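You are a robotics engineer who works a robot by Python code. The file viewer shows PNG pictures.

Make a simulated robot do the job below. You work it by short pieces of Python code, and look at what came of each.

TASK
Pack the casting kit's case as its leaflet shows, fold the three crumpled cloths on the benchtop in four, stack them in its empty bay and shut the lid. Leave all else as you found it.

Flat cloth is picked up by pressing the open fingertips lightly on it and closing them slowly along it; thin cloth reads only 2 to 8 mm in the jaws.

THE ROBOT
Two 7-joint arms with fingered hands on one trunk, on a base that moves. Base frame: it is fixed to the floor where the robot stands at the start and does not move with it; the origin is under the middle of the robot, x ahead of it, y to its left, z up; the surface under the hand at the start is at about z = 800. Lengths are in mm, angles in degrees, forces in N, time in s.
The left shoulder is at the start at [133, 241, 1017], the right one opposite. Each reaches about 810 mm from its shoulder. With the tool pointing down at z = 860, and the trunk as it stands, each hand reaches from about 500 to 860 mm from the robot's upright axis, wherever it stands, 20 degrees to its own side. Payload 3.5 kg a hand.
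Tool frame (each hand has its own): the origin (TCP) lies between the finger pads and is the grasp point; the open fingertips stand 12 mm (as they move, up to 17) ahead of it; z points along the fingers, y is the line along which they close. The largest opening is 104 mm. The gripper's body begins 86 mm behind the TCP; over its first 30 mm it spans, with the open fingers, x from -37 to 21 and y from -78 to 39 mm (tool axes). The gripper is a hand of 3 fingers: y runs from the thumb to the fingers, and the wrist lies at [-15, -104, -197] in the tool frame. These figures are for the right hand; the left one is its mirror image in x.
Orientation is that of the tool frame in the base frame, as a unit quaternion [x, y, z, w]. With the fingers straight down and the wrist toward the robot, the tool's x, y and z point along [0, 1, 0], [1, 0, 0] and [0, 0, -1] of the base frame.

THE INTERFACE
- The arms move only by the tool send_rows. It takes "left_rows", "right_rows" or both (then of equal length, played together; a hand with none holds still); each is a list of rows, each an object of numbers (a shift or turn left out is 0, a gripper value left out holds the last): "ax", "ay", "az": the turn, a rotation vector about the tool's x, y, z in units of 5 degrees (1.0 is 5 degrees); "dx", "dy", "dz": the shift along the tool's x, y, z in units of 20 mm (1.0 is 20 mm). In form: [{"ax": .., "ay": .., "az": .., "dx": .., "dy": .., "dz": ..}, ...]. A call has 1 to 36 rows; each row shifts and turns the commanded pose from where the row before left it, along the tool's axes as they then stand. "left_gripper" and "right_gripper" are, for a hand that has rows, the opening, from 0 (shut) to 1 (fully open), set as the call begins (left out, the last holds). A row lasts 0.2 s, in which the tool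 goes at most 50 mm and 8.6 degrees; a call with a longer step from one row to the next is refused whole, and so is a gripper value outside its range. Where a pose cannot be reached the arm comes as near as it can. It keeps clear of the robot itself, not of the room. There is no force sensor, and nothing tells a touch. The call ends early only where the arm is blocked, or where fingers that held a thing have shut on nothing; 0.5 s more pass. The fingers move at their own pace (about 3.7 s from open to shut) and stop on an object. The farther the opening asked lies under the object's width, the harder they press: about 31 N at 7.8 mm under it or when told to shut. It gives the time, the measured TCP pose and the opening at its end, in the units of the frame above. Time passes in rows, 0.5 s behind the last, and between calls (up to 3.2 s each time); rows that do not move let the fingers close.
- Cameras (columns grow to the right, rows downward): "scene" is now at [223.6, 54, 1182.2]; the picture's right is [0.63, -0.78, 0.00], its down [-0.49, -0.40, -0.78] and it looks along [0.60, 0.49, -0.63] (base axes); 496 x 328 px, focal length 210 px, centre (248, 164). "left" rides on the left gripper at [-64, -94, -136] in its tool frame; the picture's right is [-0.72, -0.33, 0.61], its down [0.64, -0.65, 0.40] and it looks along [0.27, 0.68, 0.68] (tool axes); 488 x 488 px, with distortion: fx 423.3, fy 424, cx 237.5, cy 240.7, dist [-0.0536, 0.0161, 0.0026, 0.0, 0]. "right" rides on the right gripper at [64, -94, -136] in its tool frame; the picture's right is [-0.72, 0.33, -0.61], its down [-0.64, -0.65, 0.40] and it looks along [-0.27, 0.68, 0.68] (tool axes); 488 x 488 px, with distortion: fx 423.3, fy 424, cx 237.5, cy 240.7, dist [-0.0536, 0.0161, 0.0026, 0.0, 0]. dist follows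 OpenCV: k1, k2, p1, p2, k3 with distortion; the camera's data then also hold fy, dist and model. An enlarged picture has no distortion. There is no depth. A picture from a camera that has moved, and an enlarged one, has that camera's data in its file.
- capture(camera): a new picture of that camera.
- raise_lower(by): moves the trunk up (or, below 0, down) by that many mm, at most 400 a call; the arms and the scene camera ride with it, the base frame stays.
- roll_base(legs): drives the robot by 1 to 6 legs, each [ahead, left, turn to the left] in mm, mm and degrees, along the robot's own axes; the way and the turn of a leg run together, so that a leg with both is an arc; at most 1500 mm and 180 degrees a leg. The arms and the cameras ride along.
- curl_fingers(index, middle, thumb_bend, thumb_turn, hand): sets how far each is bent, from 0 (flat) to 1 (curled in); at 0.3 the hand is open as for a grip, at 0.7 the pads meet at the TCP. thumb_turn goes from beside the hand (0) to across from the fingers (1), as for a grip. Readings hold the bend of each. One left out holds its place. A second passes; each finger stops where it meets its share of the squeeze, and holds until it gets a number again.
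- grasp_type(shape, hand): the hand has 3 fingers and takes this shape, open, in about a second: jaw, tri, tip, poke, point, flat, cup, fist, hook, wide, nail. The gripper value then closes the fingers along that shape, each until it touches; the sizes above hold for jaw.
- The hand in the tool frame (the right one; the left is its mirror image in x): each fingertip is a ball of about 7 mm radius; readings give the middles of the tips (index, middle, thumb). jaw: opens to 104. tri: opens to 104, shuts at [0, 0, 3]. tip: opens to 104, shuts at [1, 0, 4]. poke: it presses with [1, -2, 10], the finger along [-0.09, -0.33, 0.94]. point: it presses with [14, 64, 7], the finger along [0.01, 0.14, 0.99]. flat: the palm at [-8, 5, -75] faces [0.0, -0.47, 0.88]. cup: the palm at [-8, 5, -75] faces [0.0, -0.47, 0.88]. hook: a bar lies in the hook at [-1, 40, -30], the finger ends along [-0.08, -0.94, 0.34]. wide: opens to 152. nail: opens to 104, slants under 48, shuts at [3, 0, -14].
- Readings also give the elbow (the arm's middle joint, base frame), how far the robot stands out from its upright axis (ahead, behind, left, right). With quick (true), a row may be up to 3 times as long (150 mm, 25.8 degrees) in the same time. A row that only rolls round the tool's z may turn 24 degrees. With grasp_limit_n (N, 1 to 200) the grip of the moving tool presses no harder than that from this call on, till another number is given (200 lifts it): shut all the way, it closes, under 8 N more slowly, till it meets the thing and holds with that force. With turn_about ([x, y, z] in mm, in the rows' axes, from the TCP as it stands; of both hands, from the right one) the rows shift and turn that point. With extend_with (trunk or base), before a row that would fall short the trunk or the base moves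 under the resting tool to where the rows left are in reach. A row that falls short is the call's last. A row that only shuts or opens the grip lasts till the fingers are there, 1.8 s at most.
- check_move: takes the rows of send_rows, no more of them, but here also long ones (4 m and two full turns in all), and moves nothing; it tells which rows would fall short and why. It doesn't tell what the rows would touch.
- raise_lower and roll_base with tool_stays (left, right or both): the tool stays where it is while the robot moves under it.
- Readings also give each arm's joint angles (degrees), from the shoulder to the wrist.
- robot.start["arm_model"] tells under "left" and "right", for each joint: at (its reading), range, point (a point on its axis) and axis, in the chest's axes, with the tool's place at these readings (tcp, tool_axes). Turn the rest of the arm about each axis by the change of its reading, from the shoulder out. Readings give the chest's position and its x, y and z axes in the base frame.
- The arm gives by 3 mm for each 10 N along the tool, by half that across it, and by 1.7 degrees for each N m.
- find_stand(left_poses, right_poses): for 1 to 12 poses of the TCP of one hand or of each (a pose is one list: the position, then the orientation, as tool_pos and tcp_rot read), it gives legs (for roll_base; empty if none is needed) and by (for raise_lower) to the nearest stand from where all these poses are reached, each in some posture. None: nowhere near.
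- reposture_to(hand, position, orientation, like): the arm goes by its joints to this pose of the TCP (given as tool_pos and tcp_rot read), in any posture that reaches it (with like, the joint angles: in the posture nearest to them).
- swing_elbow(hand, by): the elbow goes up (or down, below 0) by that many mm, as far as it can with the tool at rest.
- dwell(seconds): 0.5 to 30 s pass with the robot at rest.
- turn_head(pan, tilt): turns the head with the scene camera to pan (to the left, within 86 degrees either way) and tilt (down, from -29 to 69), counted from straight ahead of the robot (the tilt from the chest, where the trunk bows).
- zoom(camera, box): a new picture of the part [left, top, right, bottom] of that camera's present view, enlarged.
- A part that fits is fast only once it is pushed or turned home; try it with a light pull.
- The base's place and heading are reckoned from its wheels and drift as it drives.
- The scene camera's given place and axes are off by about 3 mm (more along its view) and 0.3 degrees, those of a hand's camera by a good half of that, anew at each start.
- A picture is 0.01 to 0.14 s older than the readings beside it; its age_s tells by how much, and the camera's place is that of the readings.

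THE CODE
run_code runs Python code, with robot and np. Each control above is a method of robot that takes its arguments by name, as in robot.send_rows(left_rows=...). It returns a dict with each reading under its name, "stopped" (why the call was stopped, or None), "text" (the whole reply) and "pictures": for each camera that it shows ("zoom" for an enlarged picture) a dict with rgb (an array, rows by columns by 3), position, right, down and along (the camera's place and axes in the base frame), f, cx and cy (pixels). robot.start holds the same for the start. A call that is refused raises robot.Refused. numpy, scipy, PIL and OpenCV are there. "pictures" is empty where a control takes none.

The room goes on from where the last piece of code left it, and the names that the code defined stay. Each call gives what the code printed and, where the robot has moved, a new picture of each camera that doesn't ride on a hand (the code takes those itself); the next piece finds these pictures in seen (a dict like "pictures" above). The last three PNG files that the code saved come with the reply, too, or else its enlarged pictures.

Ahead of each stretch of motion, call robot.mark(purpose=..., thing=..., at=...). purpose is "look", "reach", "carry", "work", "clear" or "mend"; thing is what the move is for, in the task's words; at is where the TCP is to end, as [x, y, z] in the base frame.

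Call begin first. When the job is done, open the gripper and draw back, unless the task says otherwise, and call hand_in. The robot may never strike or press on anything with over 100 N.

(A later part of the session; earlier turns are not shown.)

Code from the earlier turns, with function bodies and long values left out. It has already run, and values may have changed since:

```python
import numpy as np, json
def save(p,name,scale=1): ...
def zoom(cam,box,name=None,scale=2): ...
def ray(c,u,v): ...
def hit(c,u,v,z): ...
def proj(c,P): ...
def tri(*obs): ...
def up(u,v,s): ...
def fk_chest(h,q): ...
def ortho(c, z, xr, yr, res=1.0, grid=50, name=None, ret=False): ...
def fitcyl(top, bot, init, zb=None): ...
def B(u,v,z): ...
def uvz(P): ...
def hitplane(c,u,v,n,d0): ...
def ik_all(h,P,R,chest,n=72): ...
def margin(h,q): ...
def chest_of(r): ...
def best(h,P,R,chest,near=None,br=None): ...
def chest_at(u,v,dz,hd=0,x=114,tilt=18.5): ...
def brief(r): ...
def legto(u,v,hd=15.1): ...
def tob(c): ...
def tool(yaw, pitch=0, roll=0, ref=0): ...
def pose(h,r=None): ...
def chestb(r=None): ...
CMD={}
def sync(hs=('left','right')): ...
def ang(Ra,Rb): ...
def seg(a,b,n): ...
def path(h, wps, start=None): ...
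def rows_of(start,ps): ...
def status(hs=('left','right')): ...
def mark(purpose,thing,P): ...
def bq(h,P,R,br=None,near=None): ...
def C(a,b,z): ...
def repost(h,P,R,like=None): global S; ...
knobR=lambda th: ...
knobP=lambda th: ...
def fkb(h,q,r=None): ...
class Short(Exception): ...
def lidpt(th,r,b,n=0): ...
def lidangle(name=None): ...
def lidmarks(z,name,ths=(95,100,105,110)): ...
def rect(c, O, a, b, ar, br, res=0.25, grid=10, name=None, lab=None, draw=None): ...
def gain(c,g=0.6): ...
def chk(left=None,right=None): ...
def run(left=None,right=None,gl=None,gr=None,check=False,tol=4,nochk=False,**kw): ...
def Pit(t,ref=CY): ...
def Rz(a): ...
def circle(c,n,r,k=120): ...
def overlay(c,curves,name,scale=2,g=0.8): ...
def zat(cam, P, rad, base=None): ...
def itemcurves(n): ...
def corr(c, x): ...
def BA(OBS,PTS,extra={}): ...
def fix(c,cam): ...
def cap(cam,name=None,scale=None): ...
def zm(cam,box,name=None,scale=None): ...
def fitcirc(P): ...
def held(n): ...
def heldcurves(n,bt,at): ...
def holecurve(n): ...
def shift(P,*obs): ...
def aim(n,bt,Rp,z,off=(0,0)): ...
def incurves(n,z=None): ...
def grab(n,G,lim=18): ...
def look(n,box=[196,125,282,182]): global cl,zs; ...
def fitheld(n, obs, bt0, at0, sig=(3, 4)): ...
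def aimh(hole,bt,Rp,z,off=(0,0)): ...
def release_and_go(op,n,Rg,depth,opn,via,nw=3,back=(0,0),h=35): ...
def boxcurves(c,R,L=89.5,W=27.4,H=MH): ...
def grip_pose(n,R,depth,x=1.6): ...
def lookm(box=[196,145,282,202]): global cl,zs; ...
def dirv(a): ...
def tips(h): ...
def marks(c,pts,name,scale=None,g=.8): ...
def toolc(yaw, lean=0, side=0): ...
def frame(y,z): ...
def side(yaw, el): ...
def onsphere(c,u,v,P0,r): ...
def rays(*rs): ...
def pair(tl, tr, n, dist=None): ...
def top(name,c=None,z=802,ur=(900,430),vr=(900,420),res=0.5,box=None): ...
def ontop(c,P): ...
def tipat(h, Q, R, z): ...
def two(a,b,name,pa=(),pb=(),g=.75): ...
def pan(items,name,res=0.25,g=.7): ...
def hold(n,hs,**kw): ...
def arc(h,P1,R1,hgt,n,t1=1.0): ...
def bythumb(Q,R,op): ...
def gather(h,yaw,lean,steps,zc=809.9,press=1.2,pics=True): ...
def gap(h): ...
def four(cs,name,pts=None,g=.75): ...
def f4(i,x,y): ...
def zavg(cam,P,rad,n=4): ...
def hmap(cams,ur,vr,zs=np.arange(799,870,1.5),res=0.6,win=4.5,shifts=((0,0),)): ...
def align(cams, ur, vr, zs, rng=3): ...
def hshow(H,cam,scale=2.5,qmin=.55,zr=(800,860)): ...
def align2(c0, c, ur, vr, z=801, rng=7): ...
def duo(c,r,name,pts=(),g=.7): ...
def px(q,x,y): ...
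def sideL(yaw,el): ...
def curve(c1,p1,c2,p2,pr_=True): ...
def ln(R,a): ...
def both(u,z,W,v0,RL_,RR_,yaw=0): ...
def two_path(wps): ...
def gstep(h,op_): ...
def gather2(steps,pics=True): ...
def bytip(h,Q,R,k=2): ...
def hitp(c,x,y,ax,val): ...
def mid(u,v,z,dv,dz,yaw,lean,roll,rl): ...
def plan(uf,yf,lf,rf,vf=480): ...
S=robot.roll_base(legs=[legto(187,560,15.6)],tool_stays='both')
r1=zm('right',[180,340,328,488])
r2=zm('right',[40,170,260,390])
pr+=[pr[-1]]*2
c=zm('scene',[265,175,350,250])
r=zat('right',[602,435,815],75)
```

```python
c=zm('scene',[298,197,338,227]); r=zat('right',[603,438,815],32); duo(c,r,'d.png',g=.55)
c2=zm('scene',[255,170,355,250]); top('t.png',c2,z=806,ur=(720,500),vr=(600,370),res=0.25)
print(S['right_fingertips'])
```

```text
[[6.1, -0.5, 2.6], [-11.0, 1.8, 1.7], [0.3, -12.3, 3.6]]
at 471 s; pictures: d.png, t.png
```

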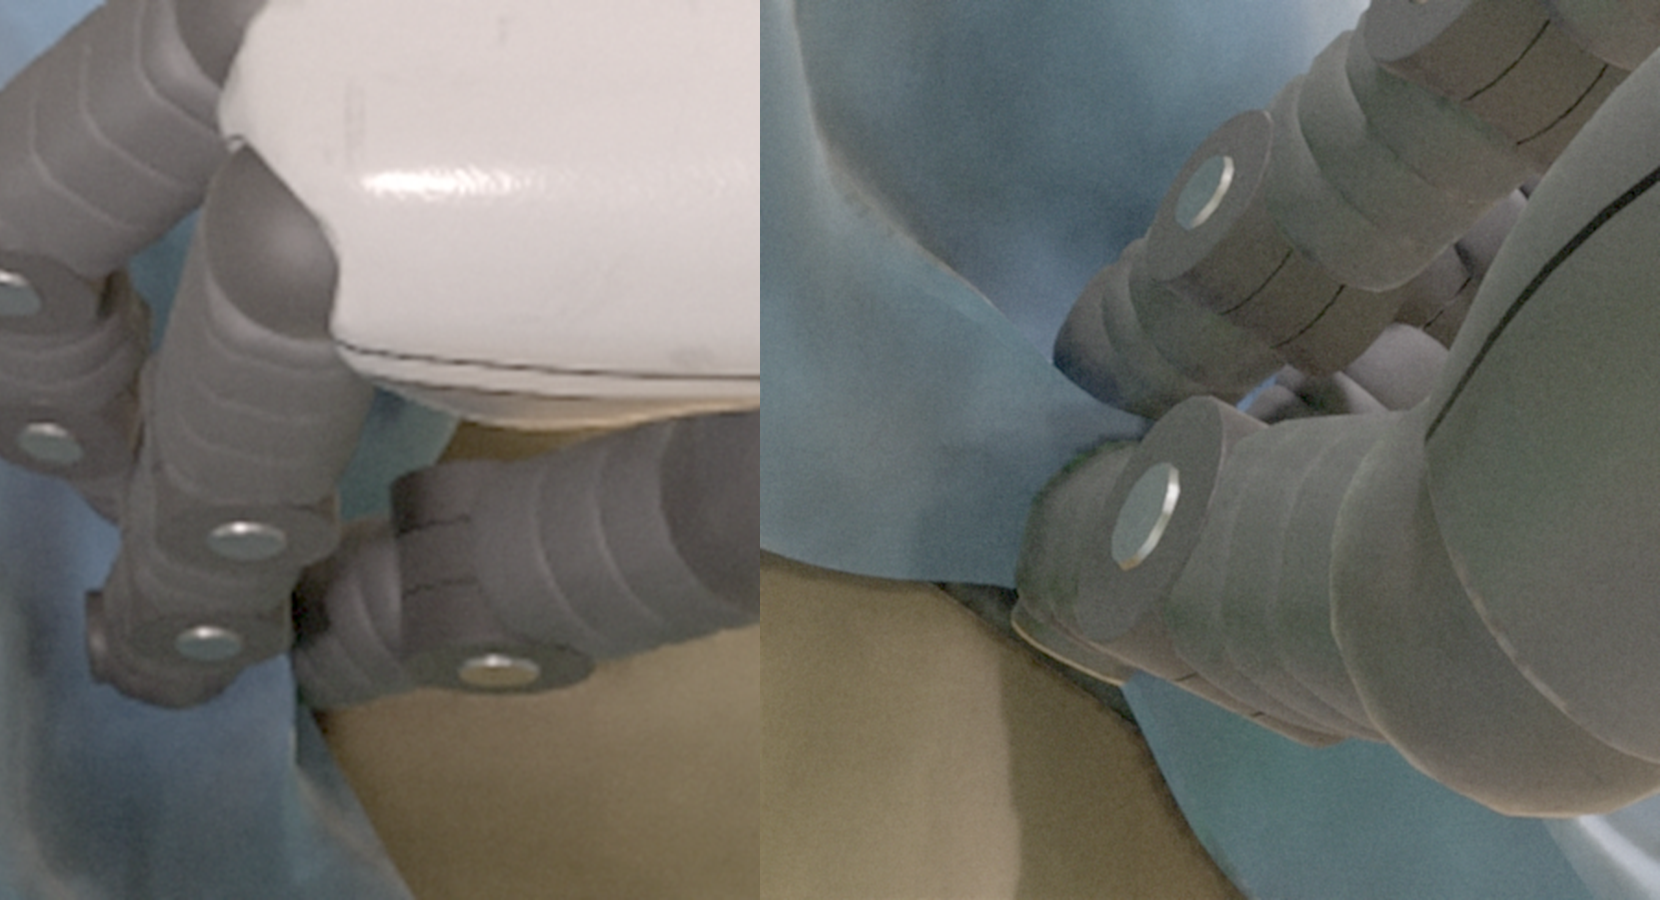

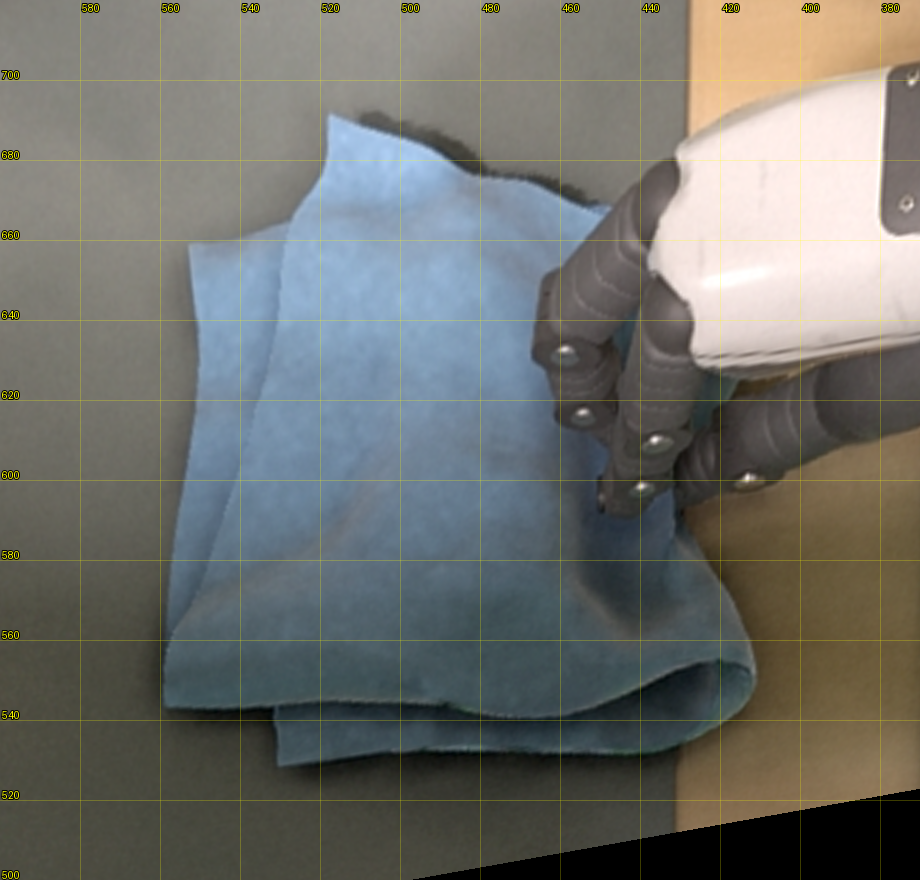

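```python
RLm=toolc(-90,-3,24)
pr=path('right',[([604,436,815.2],toolc(87,13),4),([604,424,815.2],toolc(87,12),6),([605,418,824],toolc(87,12),10),([618,385,860],toolc(87,22),25)])
pl=path('left',[([560,520,900],toolc(-80,-2,18),45),([553,432,856],RLm,30)])
print(len(pl),len(pr),chk(pl,pr)[1][:200])
mark('mend','blue cloth',[553,425,815])
run(pl,pr,gl=38,quiet=True); status()
l=zat('left',[560,430,815],90);r=zat('right',[580,430,815],100);two(l,r,'lr.png',g=.6)
c2=zm('scene',[255,170,355,250]); top('t.png',c2,z=806,ur=(720,500),vr=(600,370),res=0.25)
```

```text
9 10 10 rows: every row is in reach
left at [553.1 431.5 855.8] err [ 0.1 -0.5 -0.2] 0.3 open 37.4 q [62, 6, -92, 104, 28, -62, 6]
right at [618.4 384.8 860.4] err [ 0.4 -0.2  0.4] 0.4 open 0.0 q [48, 56, -64, 93, 124, -51, -83]
at 473 s; pictures: scene, lr.png, t.png
```

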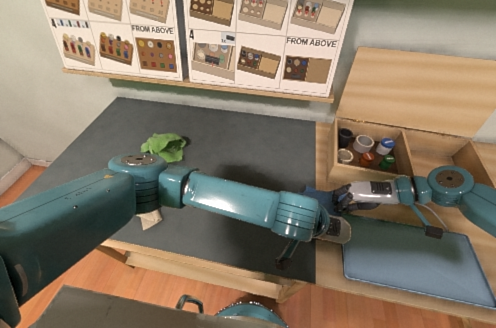

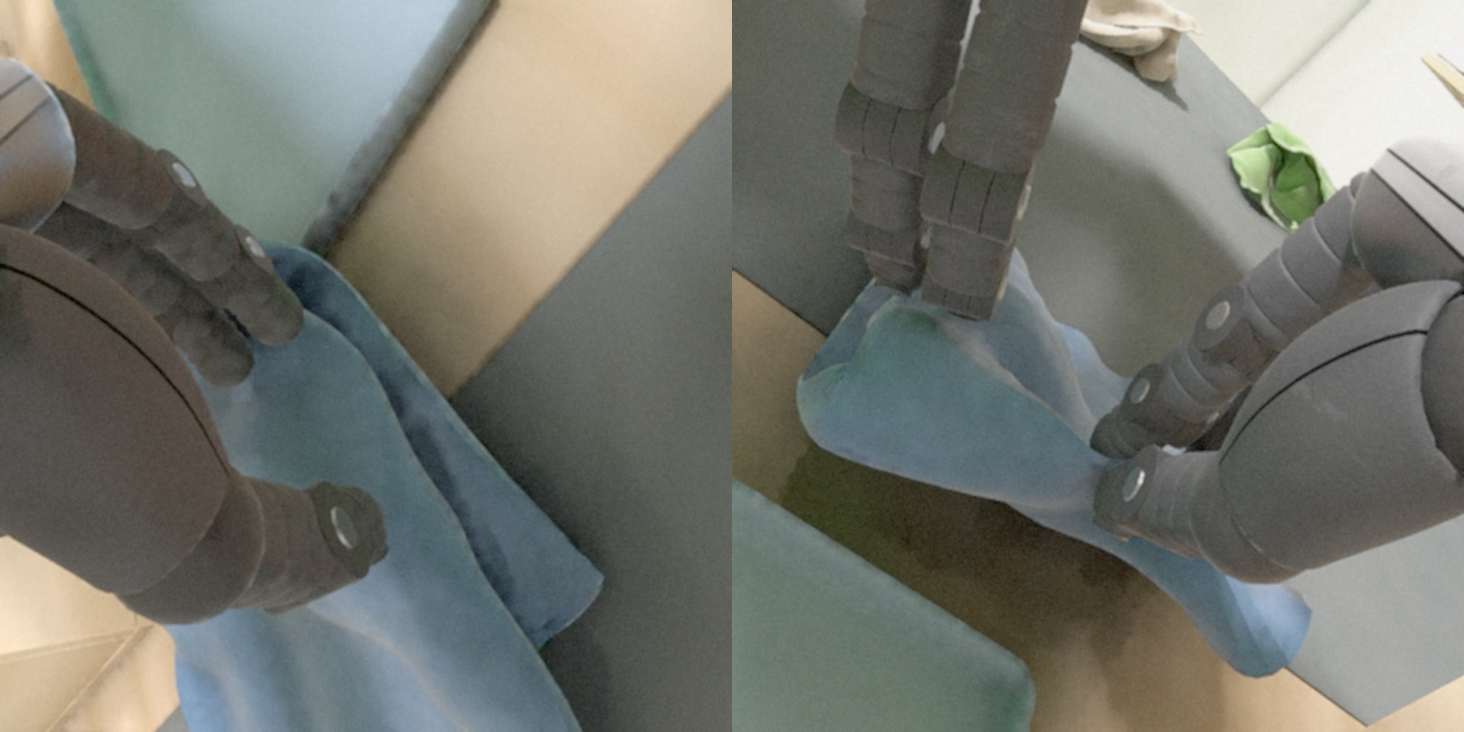

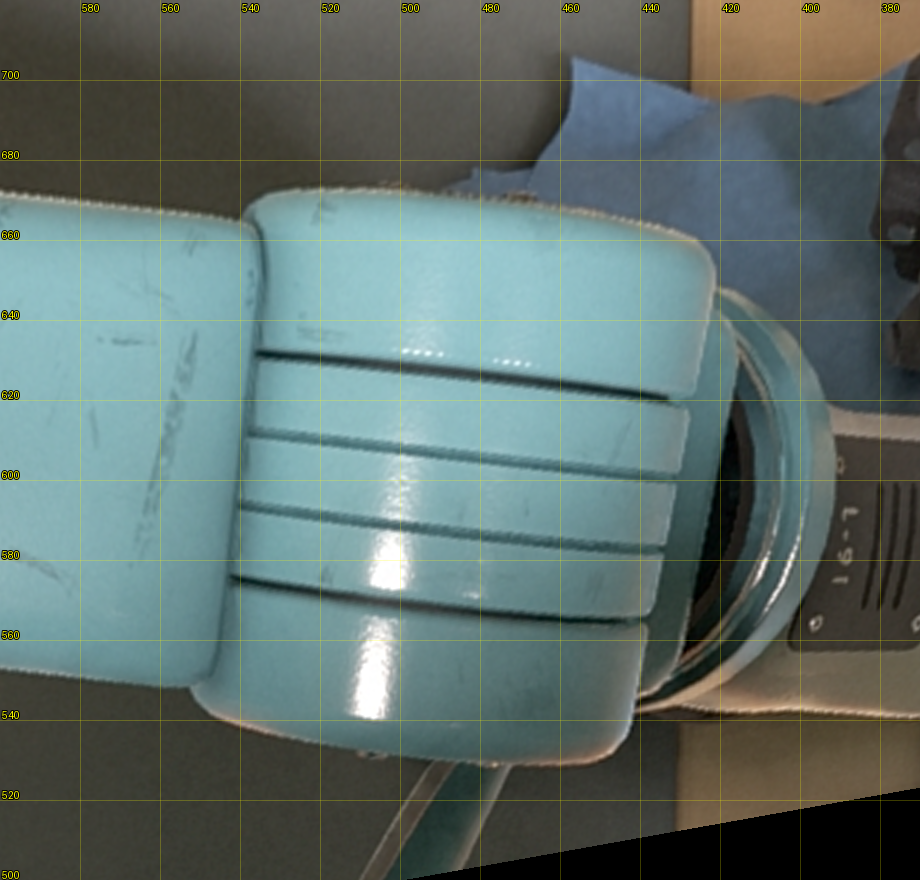

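```python
print(gap('right'),S['right_fingertips'])
r1=zm('right',[190,330,348,488]); r2=zat('right',CMD['right'][0],30); two(r1,r2,'lr.png',g=.55)
l=cap('left'); r=cap('right'); duo(l,r,'d.png',g=.6)
```

```text
[13.3 15.2] [[7.3, 1.2, 4.3], [-13.0, -0.3, 2.4], [-0.8, -9.3, 2.9]]
at 473 s; pictures: lr.png, d.png
```

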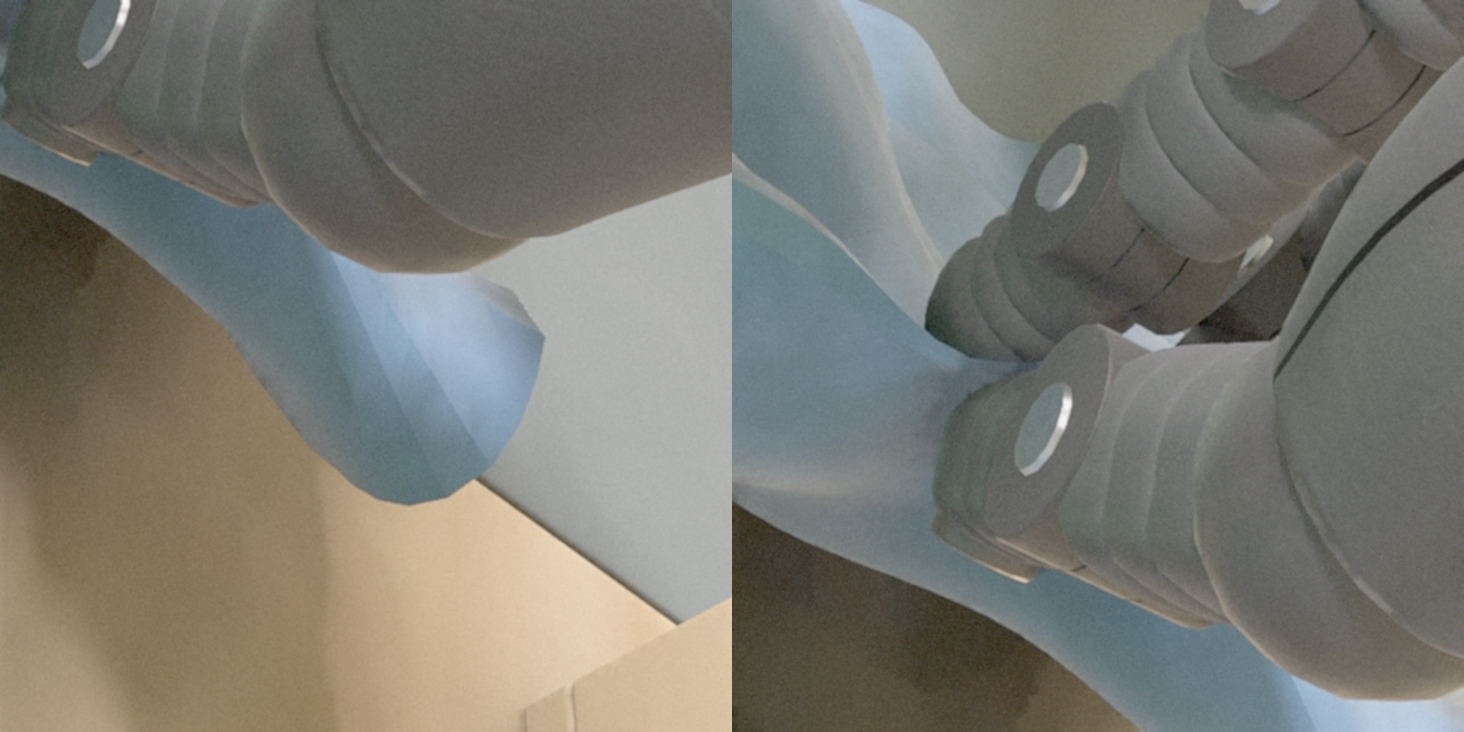

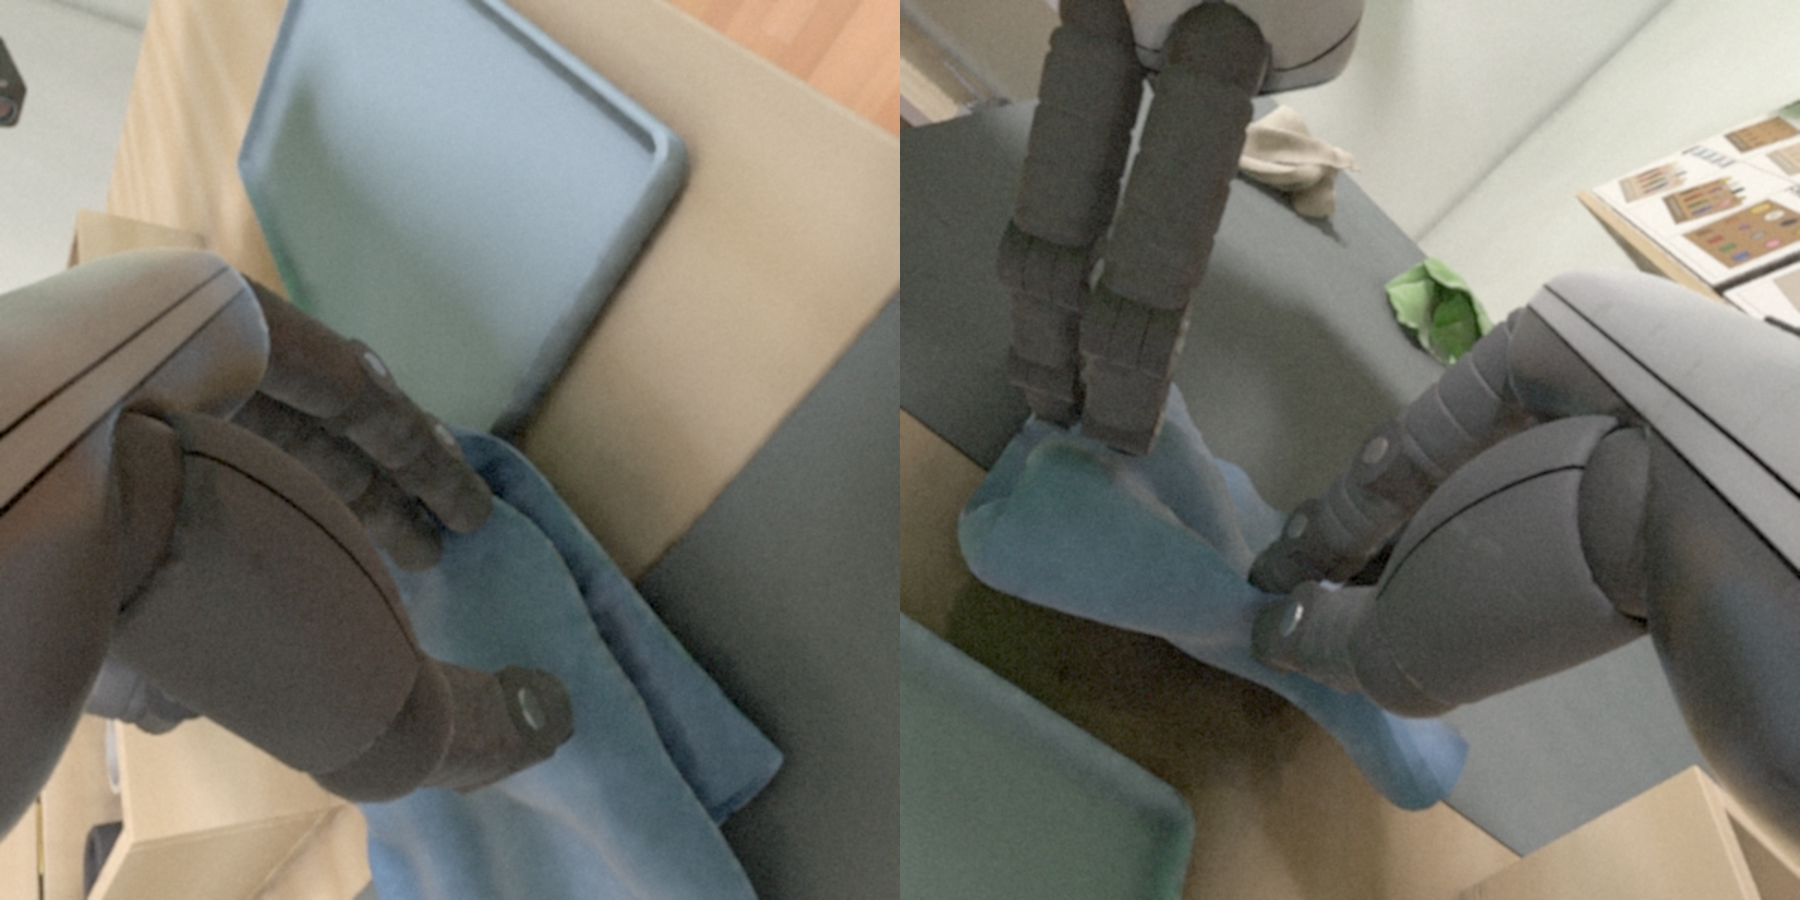

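```python
def epi(c,x,y,d,zs):
    out=[]
    for z in zs:
        P=hit(*px(c,x,y),z); u,v=proj(d,P); out.append((P.round(0).tolist(),[round((u+.5)*d['s']-d['x0']),round((v+.5)*d['s'])]))
    return out
for xy in [(478,432),(520,460),(545,540),(600,545),(783,760),(720,820)]:
    print(xy); [print('   ',o) for o in epi(l,*xy,r,(805,820,835,850,860))]
```

```text
(478, 432)
    ([568.0, 353.0, 805.0], [924, 714])
    ([555.0, 369.0, 820.0], [944, 581])
    ([542.0, 385.0, 835.0], [963, 456])
    ([530.0, 401.0, 850.0], [982, 337])
    ([521.0, 412.0, 860.0], [995, 262])
(520, 460)
    ([559.0, 375.0, 805.0], [940, 610])
    ([547.0, 390.0, 820.0], [957, 501])
    ([535.0, 404.0, 835.0], [973, 395])
    ([523.0, 418.0, 850.0], [990, 294])
    ([516.0, 427.0, 860.0], [1001, 228])
(545, 540)
    ([567.0, 401.0, 805.0], [1017, 559])
    ([554.0, 413.0, 820.0], [1024, 467])
    ([542.0, 424.0, 835.0], [1032, 376])
    ([529.0, 436.0, 850.0], [1040, 285])
    ([521.0, 443.0, 860.0], [1045, 226])
(600, 545)
    ([551.0, 417.0, 805.0], [990, 486])
    ([540.0, 427.0, 820.0], [1000, 405])
    ([529.0, 437.0, 835.0], [1010, 324])
    ([518.0, 447.0, 850.0], [1021, 243])
    ([511.0, 454.0, 860.0], [1028, 189])
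(783, 760)
    ([542.0, 485.0, 805.0], [1053, 360])
    ([532.0, 488.0, 820.0], [1056, 305])
    ([522.0, 492.0, 835.0], [1060, 248])
    ([511.0, 495.0, 850.0], [1064, 188])
    ([505.0, 497.0, 860.0], [1066, 147])
(720, 820)
    ([565.0, 486.0, 805.0], [1110, 402])
    ([553.0, 490.0, 820.0], [1108, 345])
    ([540.0, 493.0, 835.0], [1107, 286])
    ([528.0, 496.0, 850.0], [1106, 224])
    ([519.0, 498.0, 860.0], [1106, 181])
at 473 s; pictures: none, as the robot has not moved
```

```python
RLm=toolc(-90,-10,26)
pr=path('right',[([617,388,866],toolc(87,21),40),([615,403,895],toolc(87,16),12)])
pl=path('left',[([548,425,885],toolc(-90,-5,25),30),([545,398,918],RLm,16)])
print(len(pl),len(pr),chk(pl,pr)[1][:200])
run(pl,pr,quiet=True); status(); print(gap('right'))
l=cap('left'); r=cap('right'); duo(l,r,'d.png',g=.6)
```

```text
5 4 5 rows: every row is in reach
left at [545.1 397.4 917.8] err [ 0.1 -0.6 -0.2] 0.1 open 37.4 q [69, -6, -89, 102, 33, -78, 9]
right at [615.1 403.3 895.1] err [0.1 0.3 0.1] 0.2 open 0.0 q [57, 57, -70, 102, 115, -48, -66]
[13.3 15.2]
at 475 s; pictures: scene, d.png
```

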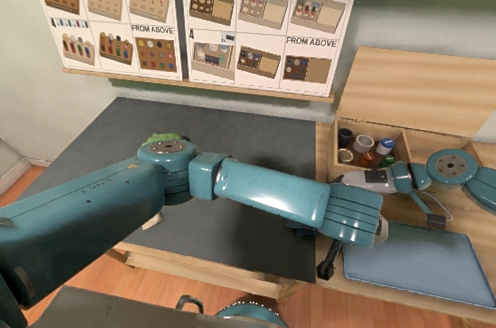

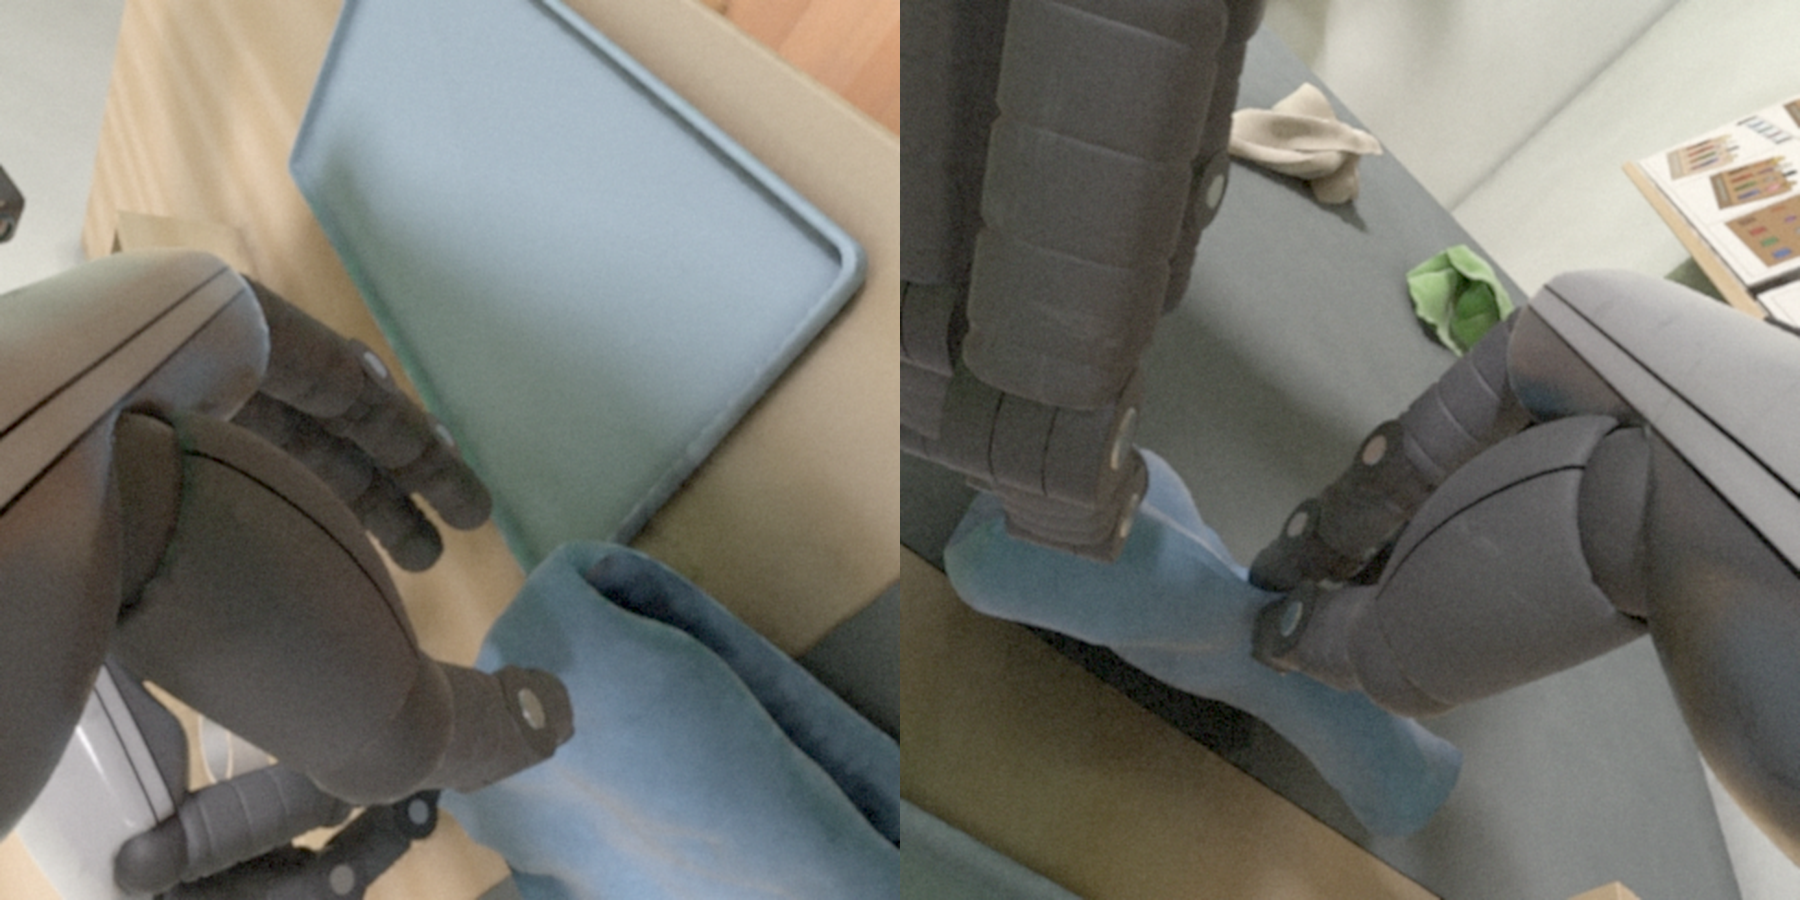

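```python
for xy in [(580,545),(630,548),(690,635),(520,600),(465,700),(760,635)]:
    print(xy); [print('   ',o) for o in epi(l,*xy,r,(835,850,860,870,885))]
print(tips('right').round(0),tips('left').round(0))
r1=zm('right',[190,330,348,488]); c=zm('scene',[270,190,370,260]); duo(c,r1,'d2.png',g=.55)
```

```text
(580, 545)
    ([577.0, 368.0, 835.0], [964, 752])
    ([564.0, 376.0, 850.0], [963, 660])
    ([556.0, 381.0, 860.0], [963, 596])
    ([548.0, 386.0, 870.0], [962, 529])
    ([536.0, 394.0, 885.0], [963, 424])
(630, 548)
    ([561.0, 382.0, 835.0], [932, 660])
    ([550.0, 388.0, 850.0], [933, 576])
    ([542.0, 393.0, 860.0], [934, 517])
    ([535.0, 397.0, 870.0], [935, 456])
    ([524.0, 404.0, 885.0], [938, 359])
(690, 635)
    ([561.0, 413.0, 835.0], [1000, 563])
    ([550.0, 417.0, 850.0], [998, 494])
    ([543.0, 420.0, 860.0], [997, 445])
    ([535.0, 423.0, 870.0], [996, 394])
    ([524.0, 427.0, 885.0], [995, 312])
(520, 600)
    ([614.0, 363.0, 835.0], [1103, 854])
    ([599.0, 371.0, 850.0], [1095, 762])
    ([589.0, 377.0, 860.0], [1090, 697])
    ([578.0, 382.0, 870.0], [1084, 628])
    ([563.0, 391.0, 885.0], [1076, 520])
(465, 700)
    ([669.0, 372.0, 835.0], [1298, 917])
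    ([650.0, 380.0, 850.0], [1282, 834])
    ([637.0, 385.0, 860.0], [1272, 775])
    ([624.0, 390.0, 870.0], [1260, 712])
    ([604.0, 397.0, 885.0], [1242, 610])
(760, 635)
    ([542.0, 425.0, 835.0], [960, 489])
    ([533.0, 429.0, 850.0], [960, 425])
    ([527.0, 431.0, 860.0], [961, 379])
    ([520.0, 433.0, 870.0], [961, 331])
    ([511.0, 436.0, 885.0], [963, 255])
[[608. 406. 891.]
 [628. 403. 893.]
 [615. 395. 890.]] [[543. 372. 908.]
 [559. 373. 915.]
 [544. 424. 920.]]
at 475 s; pictures: d2.png
```

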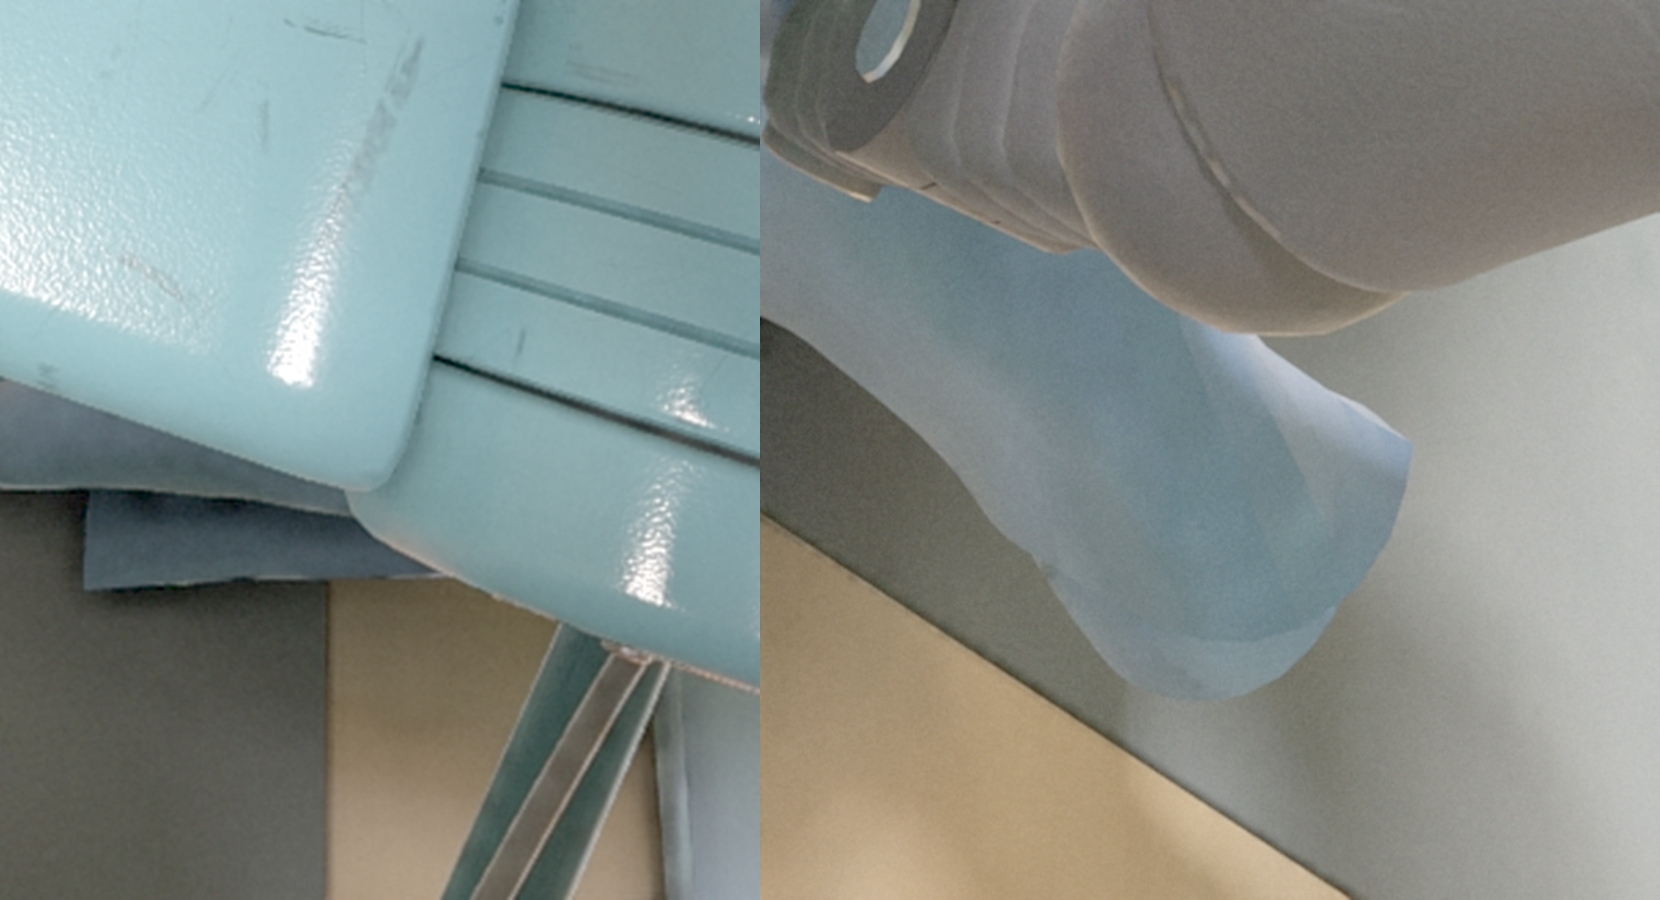

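```python
RLm=toolc(-90,-20,26); Pm=np.array([568,402,858.])
pl=path('left',[(Pm-RLm[:,2]*38,RLm,20),(Pm,RLm,13)])
run(pl,None,gl=42,quiet=True); print(tips('left').round(0))
l=cap('left'); r=cap('right'); duo(l,r,'d.png',g=.6)
```

```text
[[568. 377. 843.]
 [584. 376. 850.]
 [565. 429. 863.]]
at 476 s; pictures: scene, d.png
```

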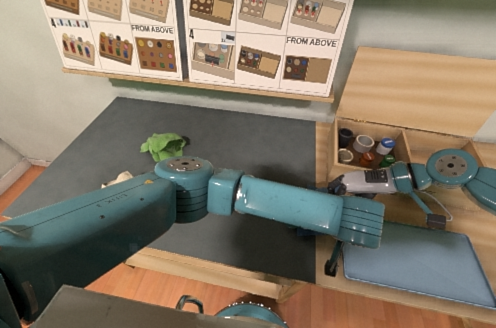

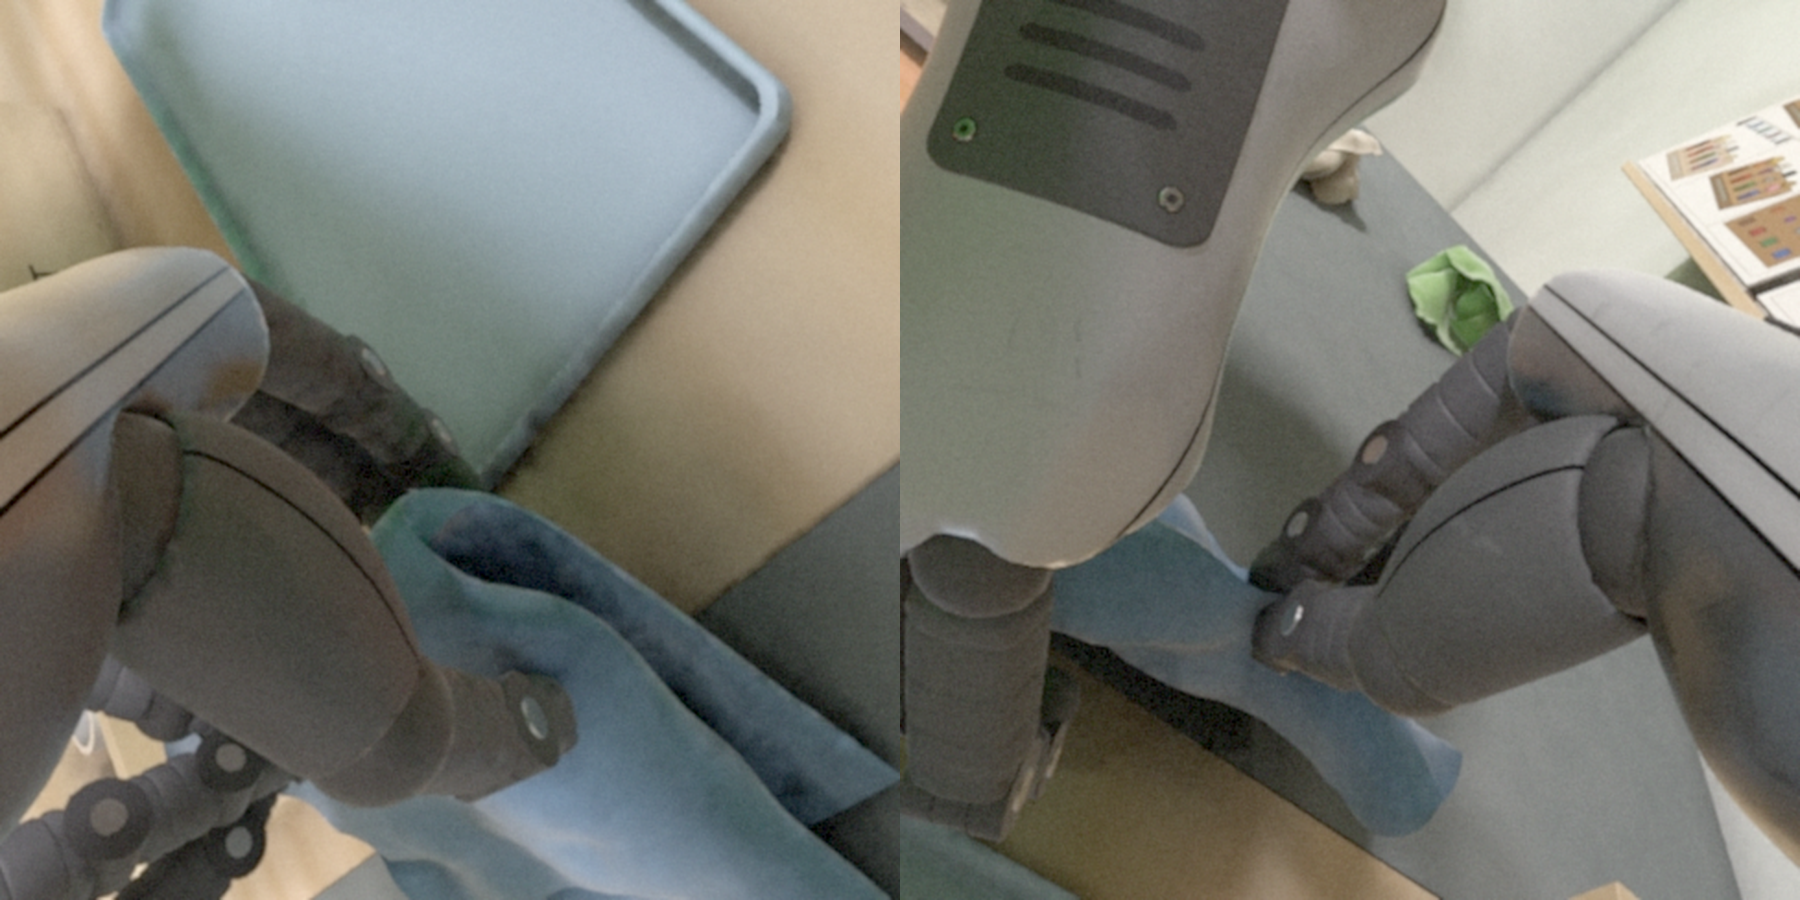

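```python
pl=path('left',[(Pm+[0,5,3],RLm,40,6)]); pl+=[pl[-1]]*3
run(pl,None,gl=0,quiet=True,grasp_limit_n=20); print(tips('left').round(0),gap('left'),gap('right'))
l=cap('left'); r=cap('right'); duo(l,r,'d.png',g=.6)
```

```text
[[561. 404. 852.]
 [581. 406. 860.]
 [567. 417. 860.]] [16.6 17.7] [13.3 15.2]
at 481 s; pictures: scene, d.png
```

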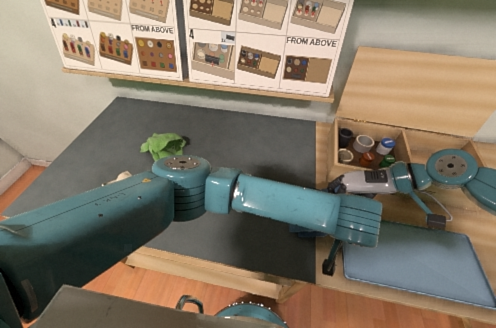

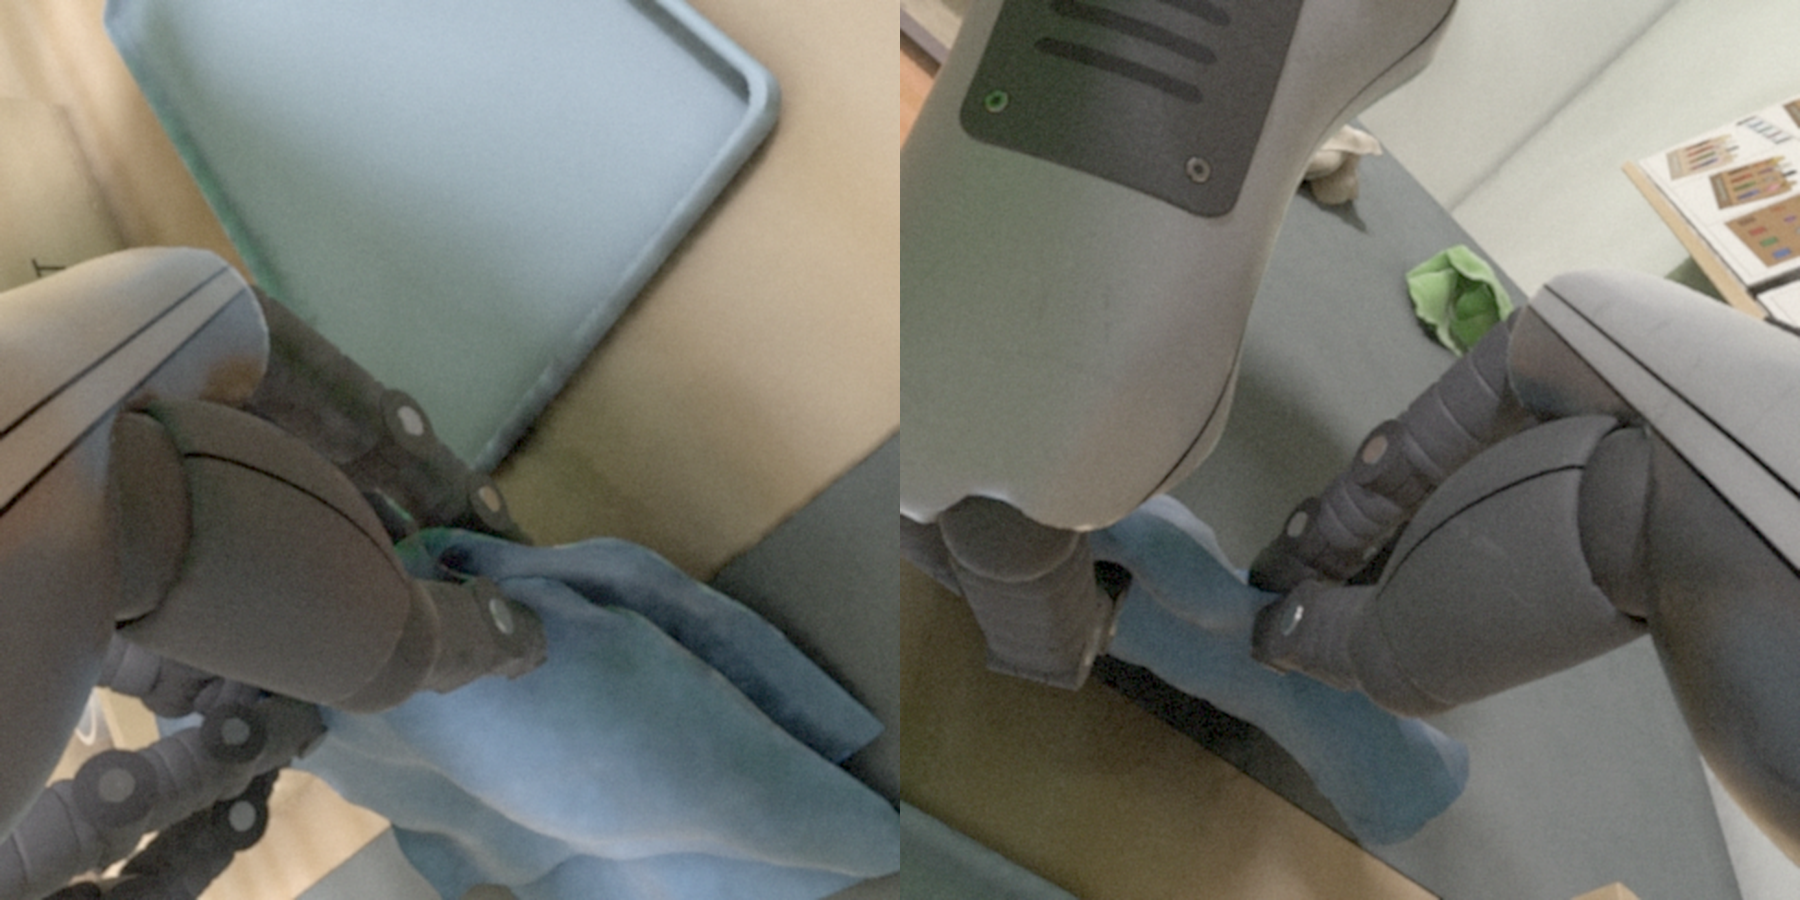

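```python
pr=path('right',[([621,399,890],toolc(87,20),40,6)])
pl=path('left',[(CMD['left'][0]+[0,2,10],None,40,6)])
run(pl,pr,gr=42,quiet=True); print(tips('right').round(0),gap('left'))
l=cap('left'); r=cap('right'); duo(l,r,'d.png',g=.6)
```

```text
[[616. 427. 895.]
 [633. 427. 896.]
 [620. 373. 877.]] [16.6 17.7]
at 482 s; pictures: scene, d.png
```

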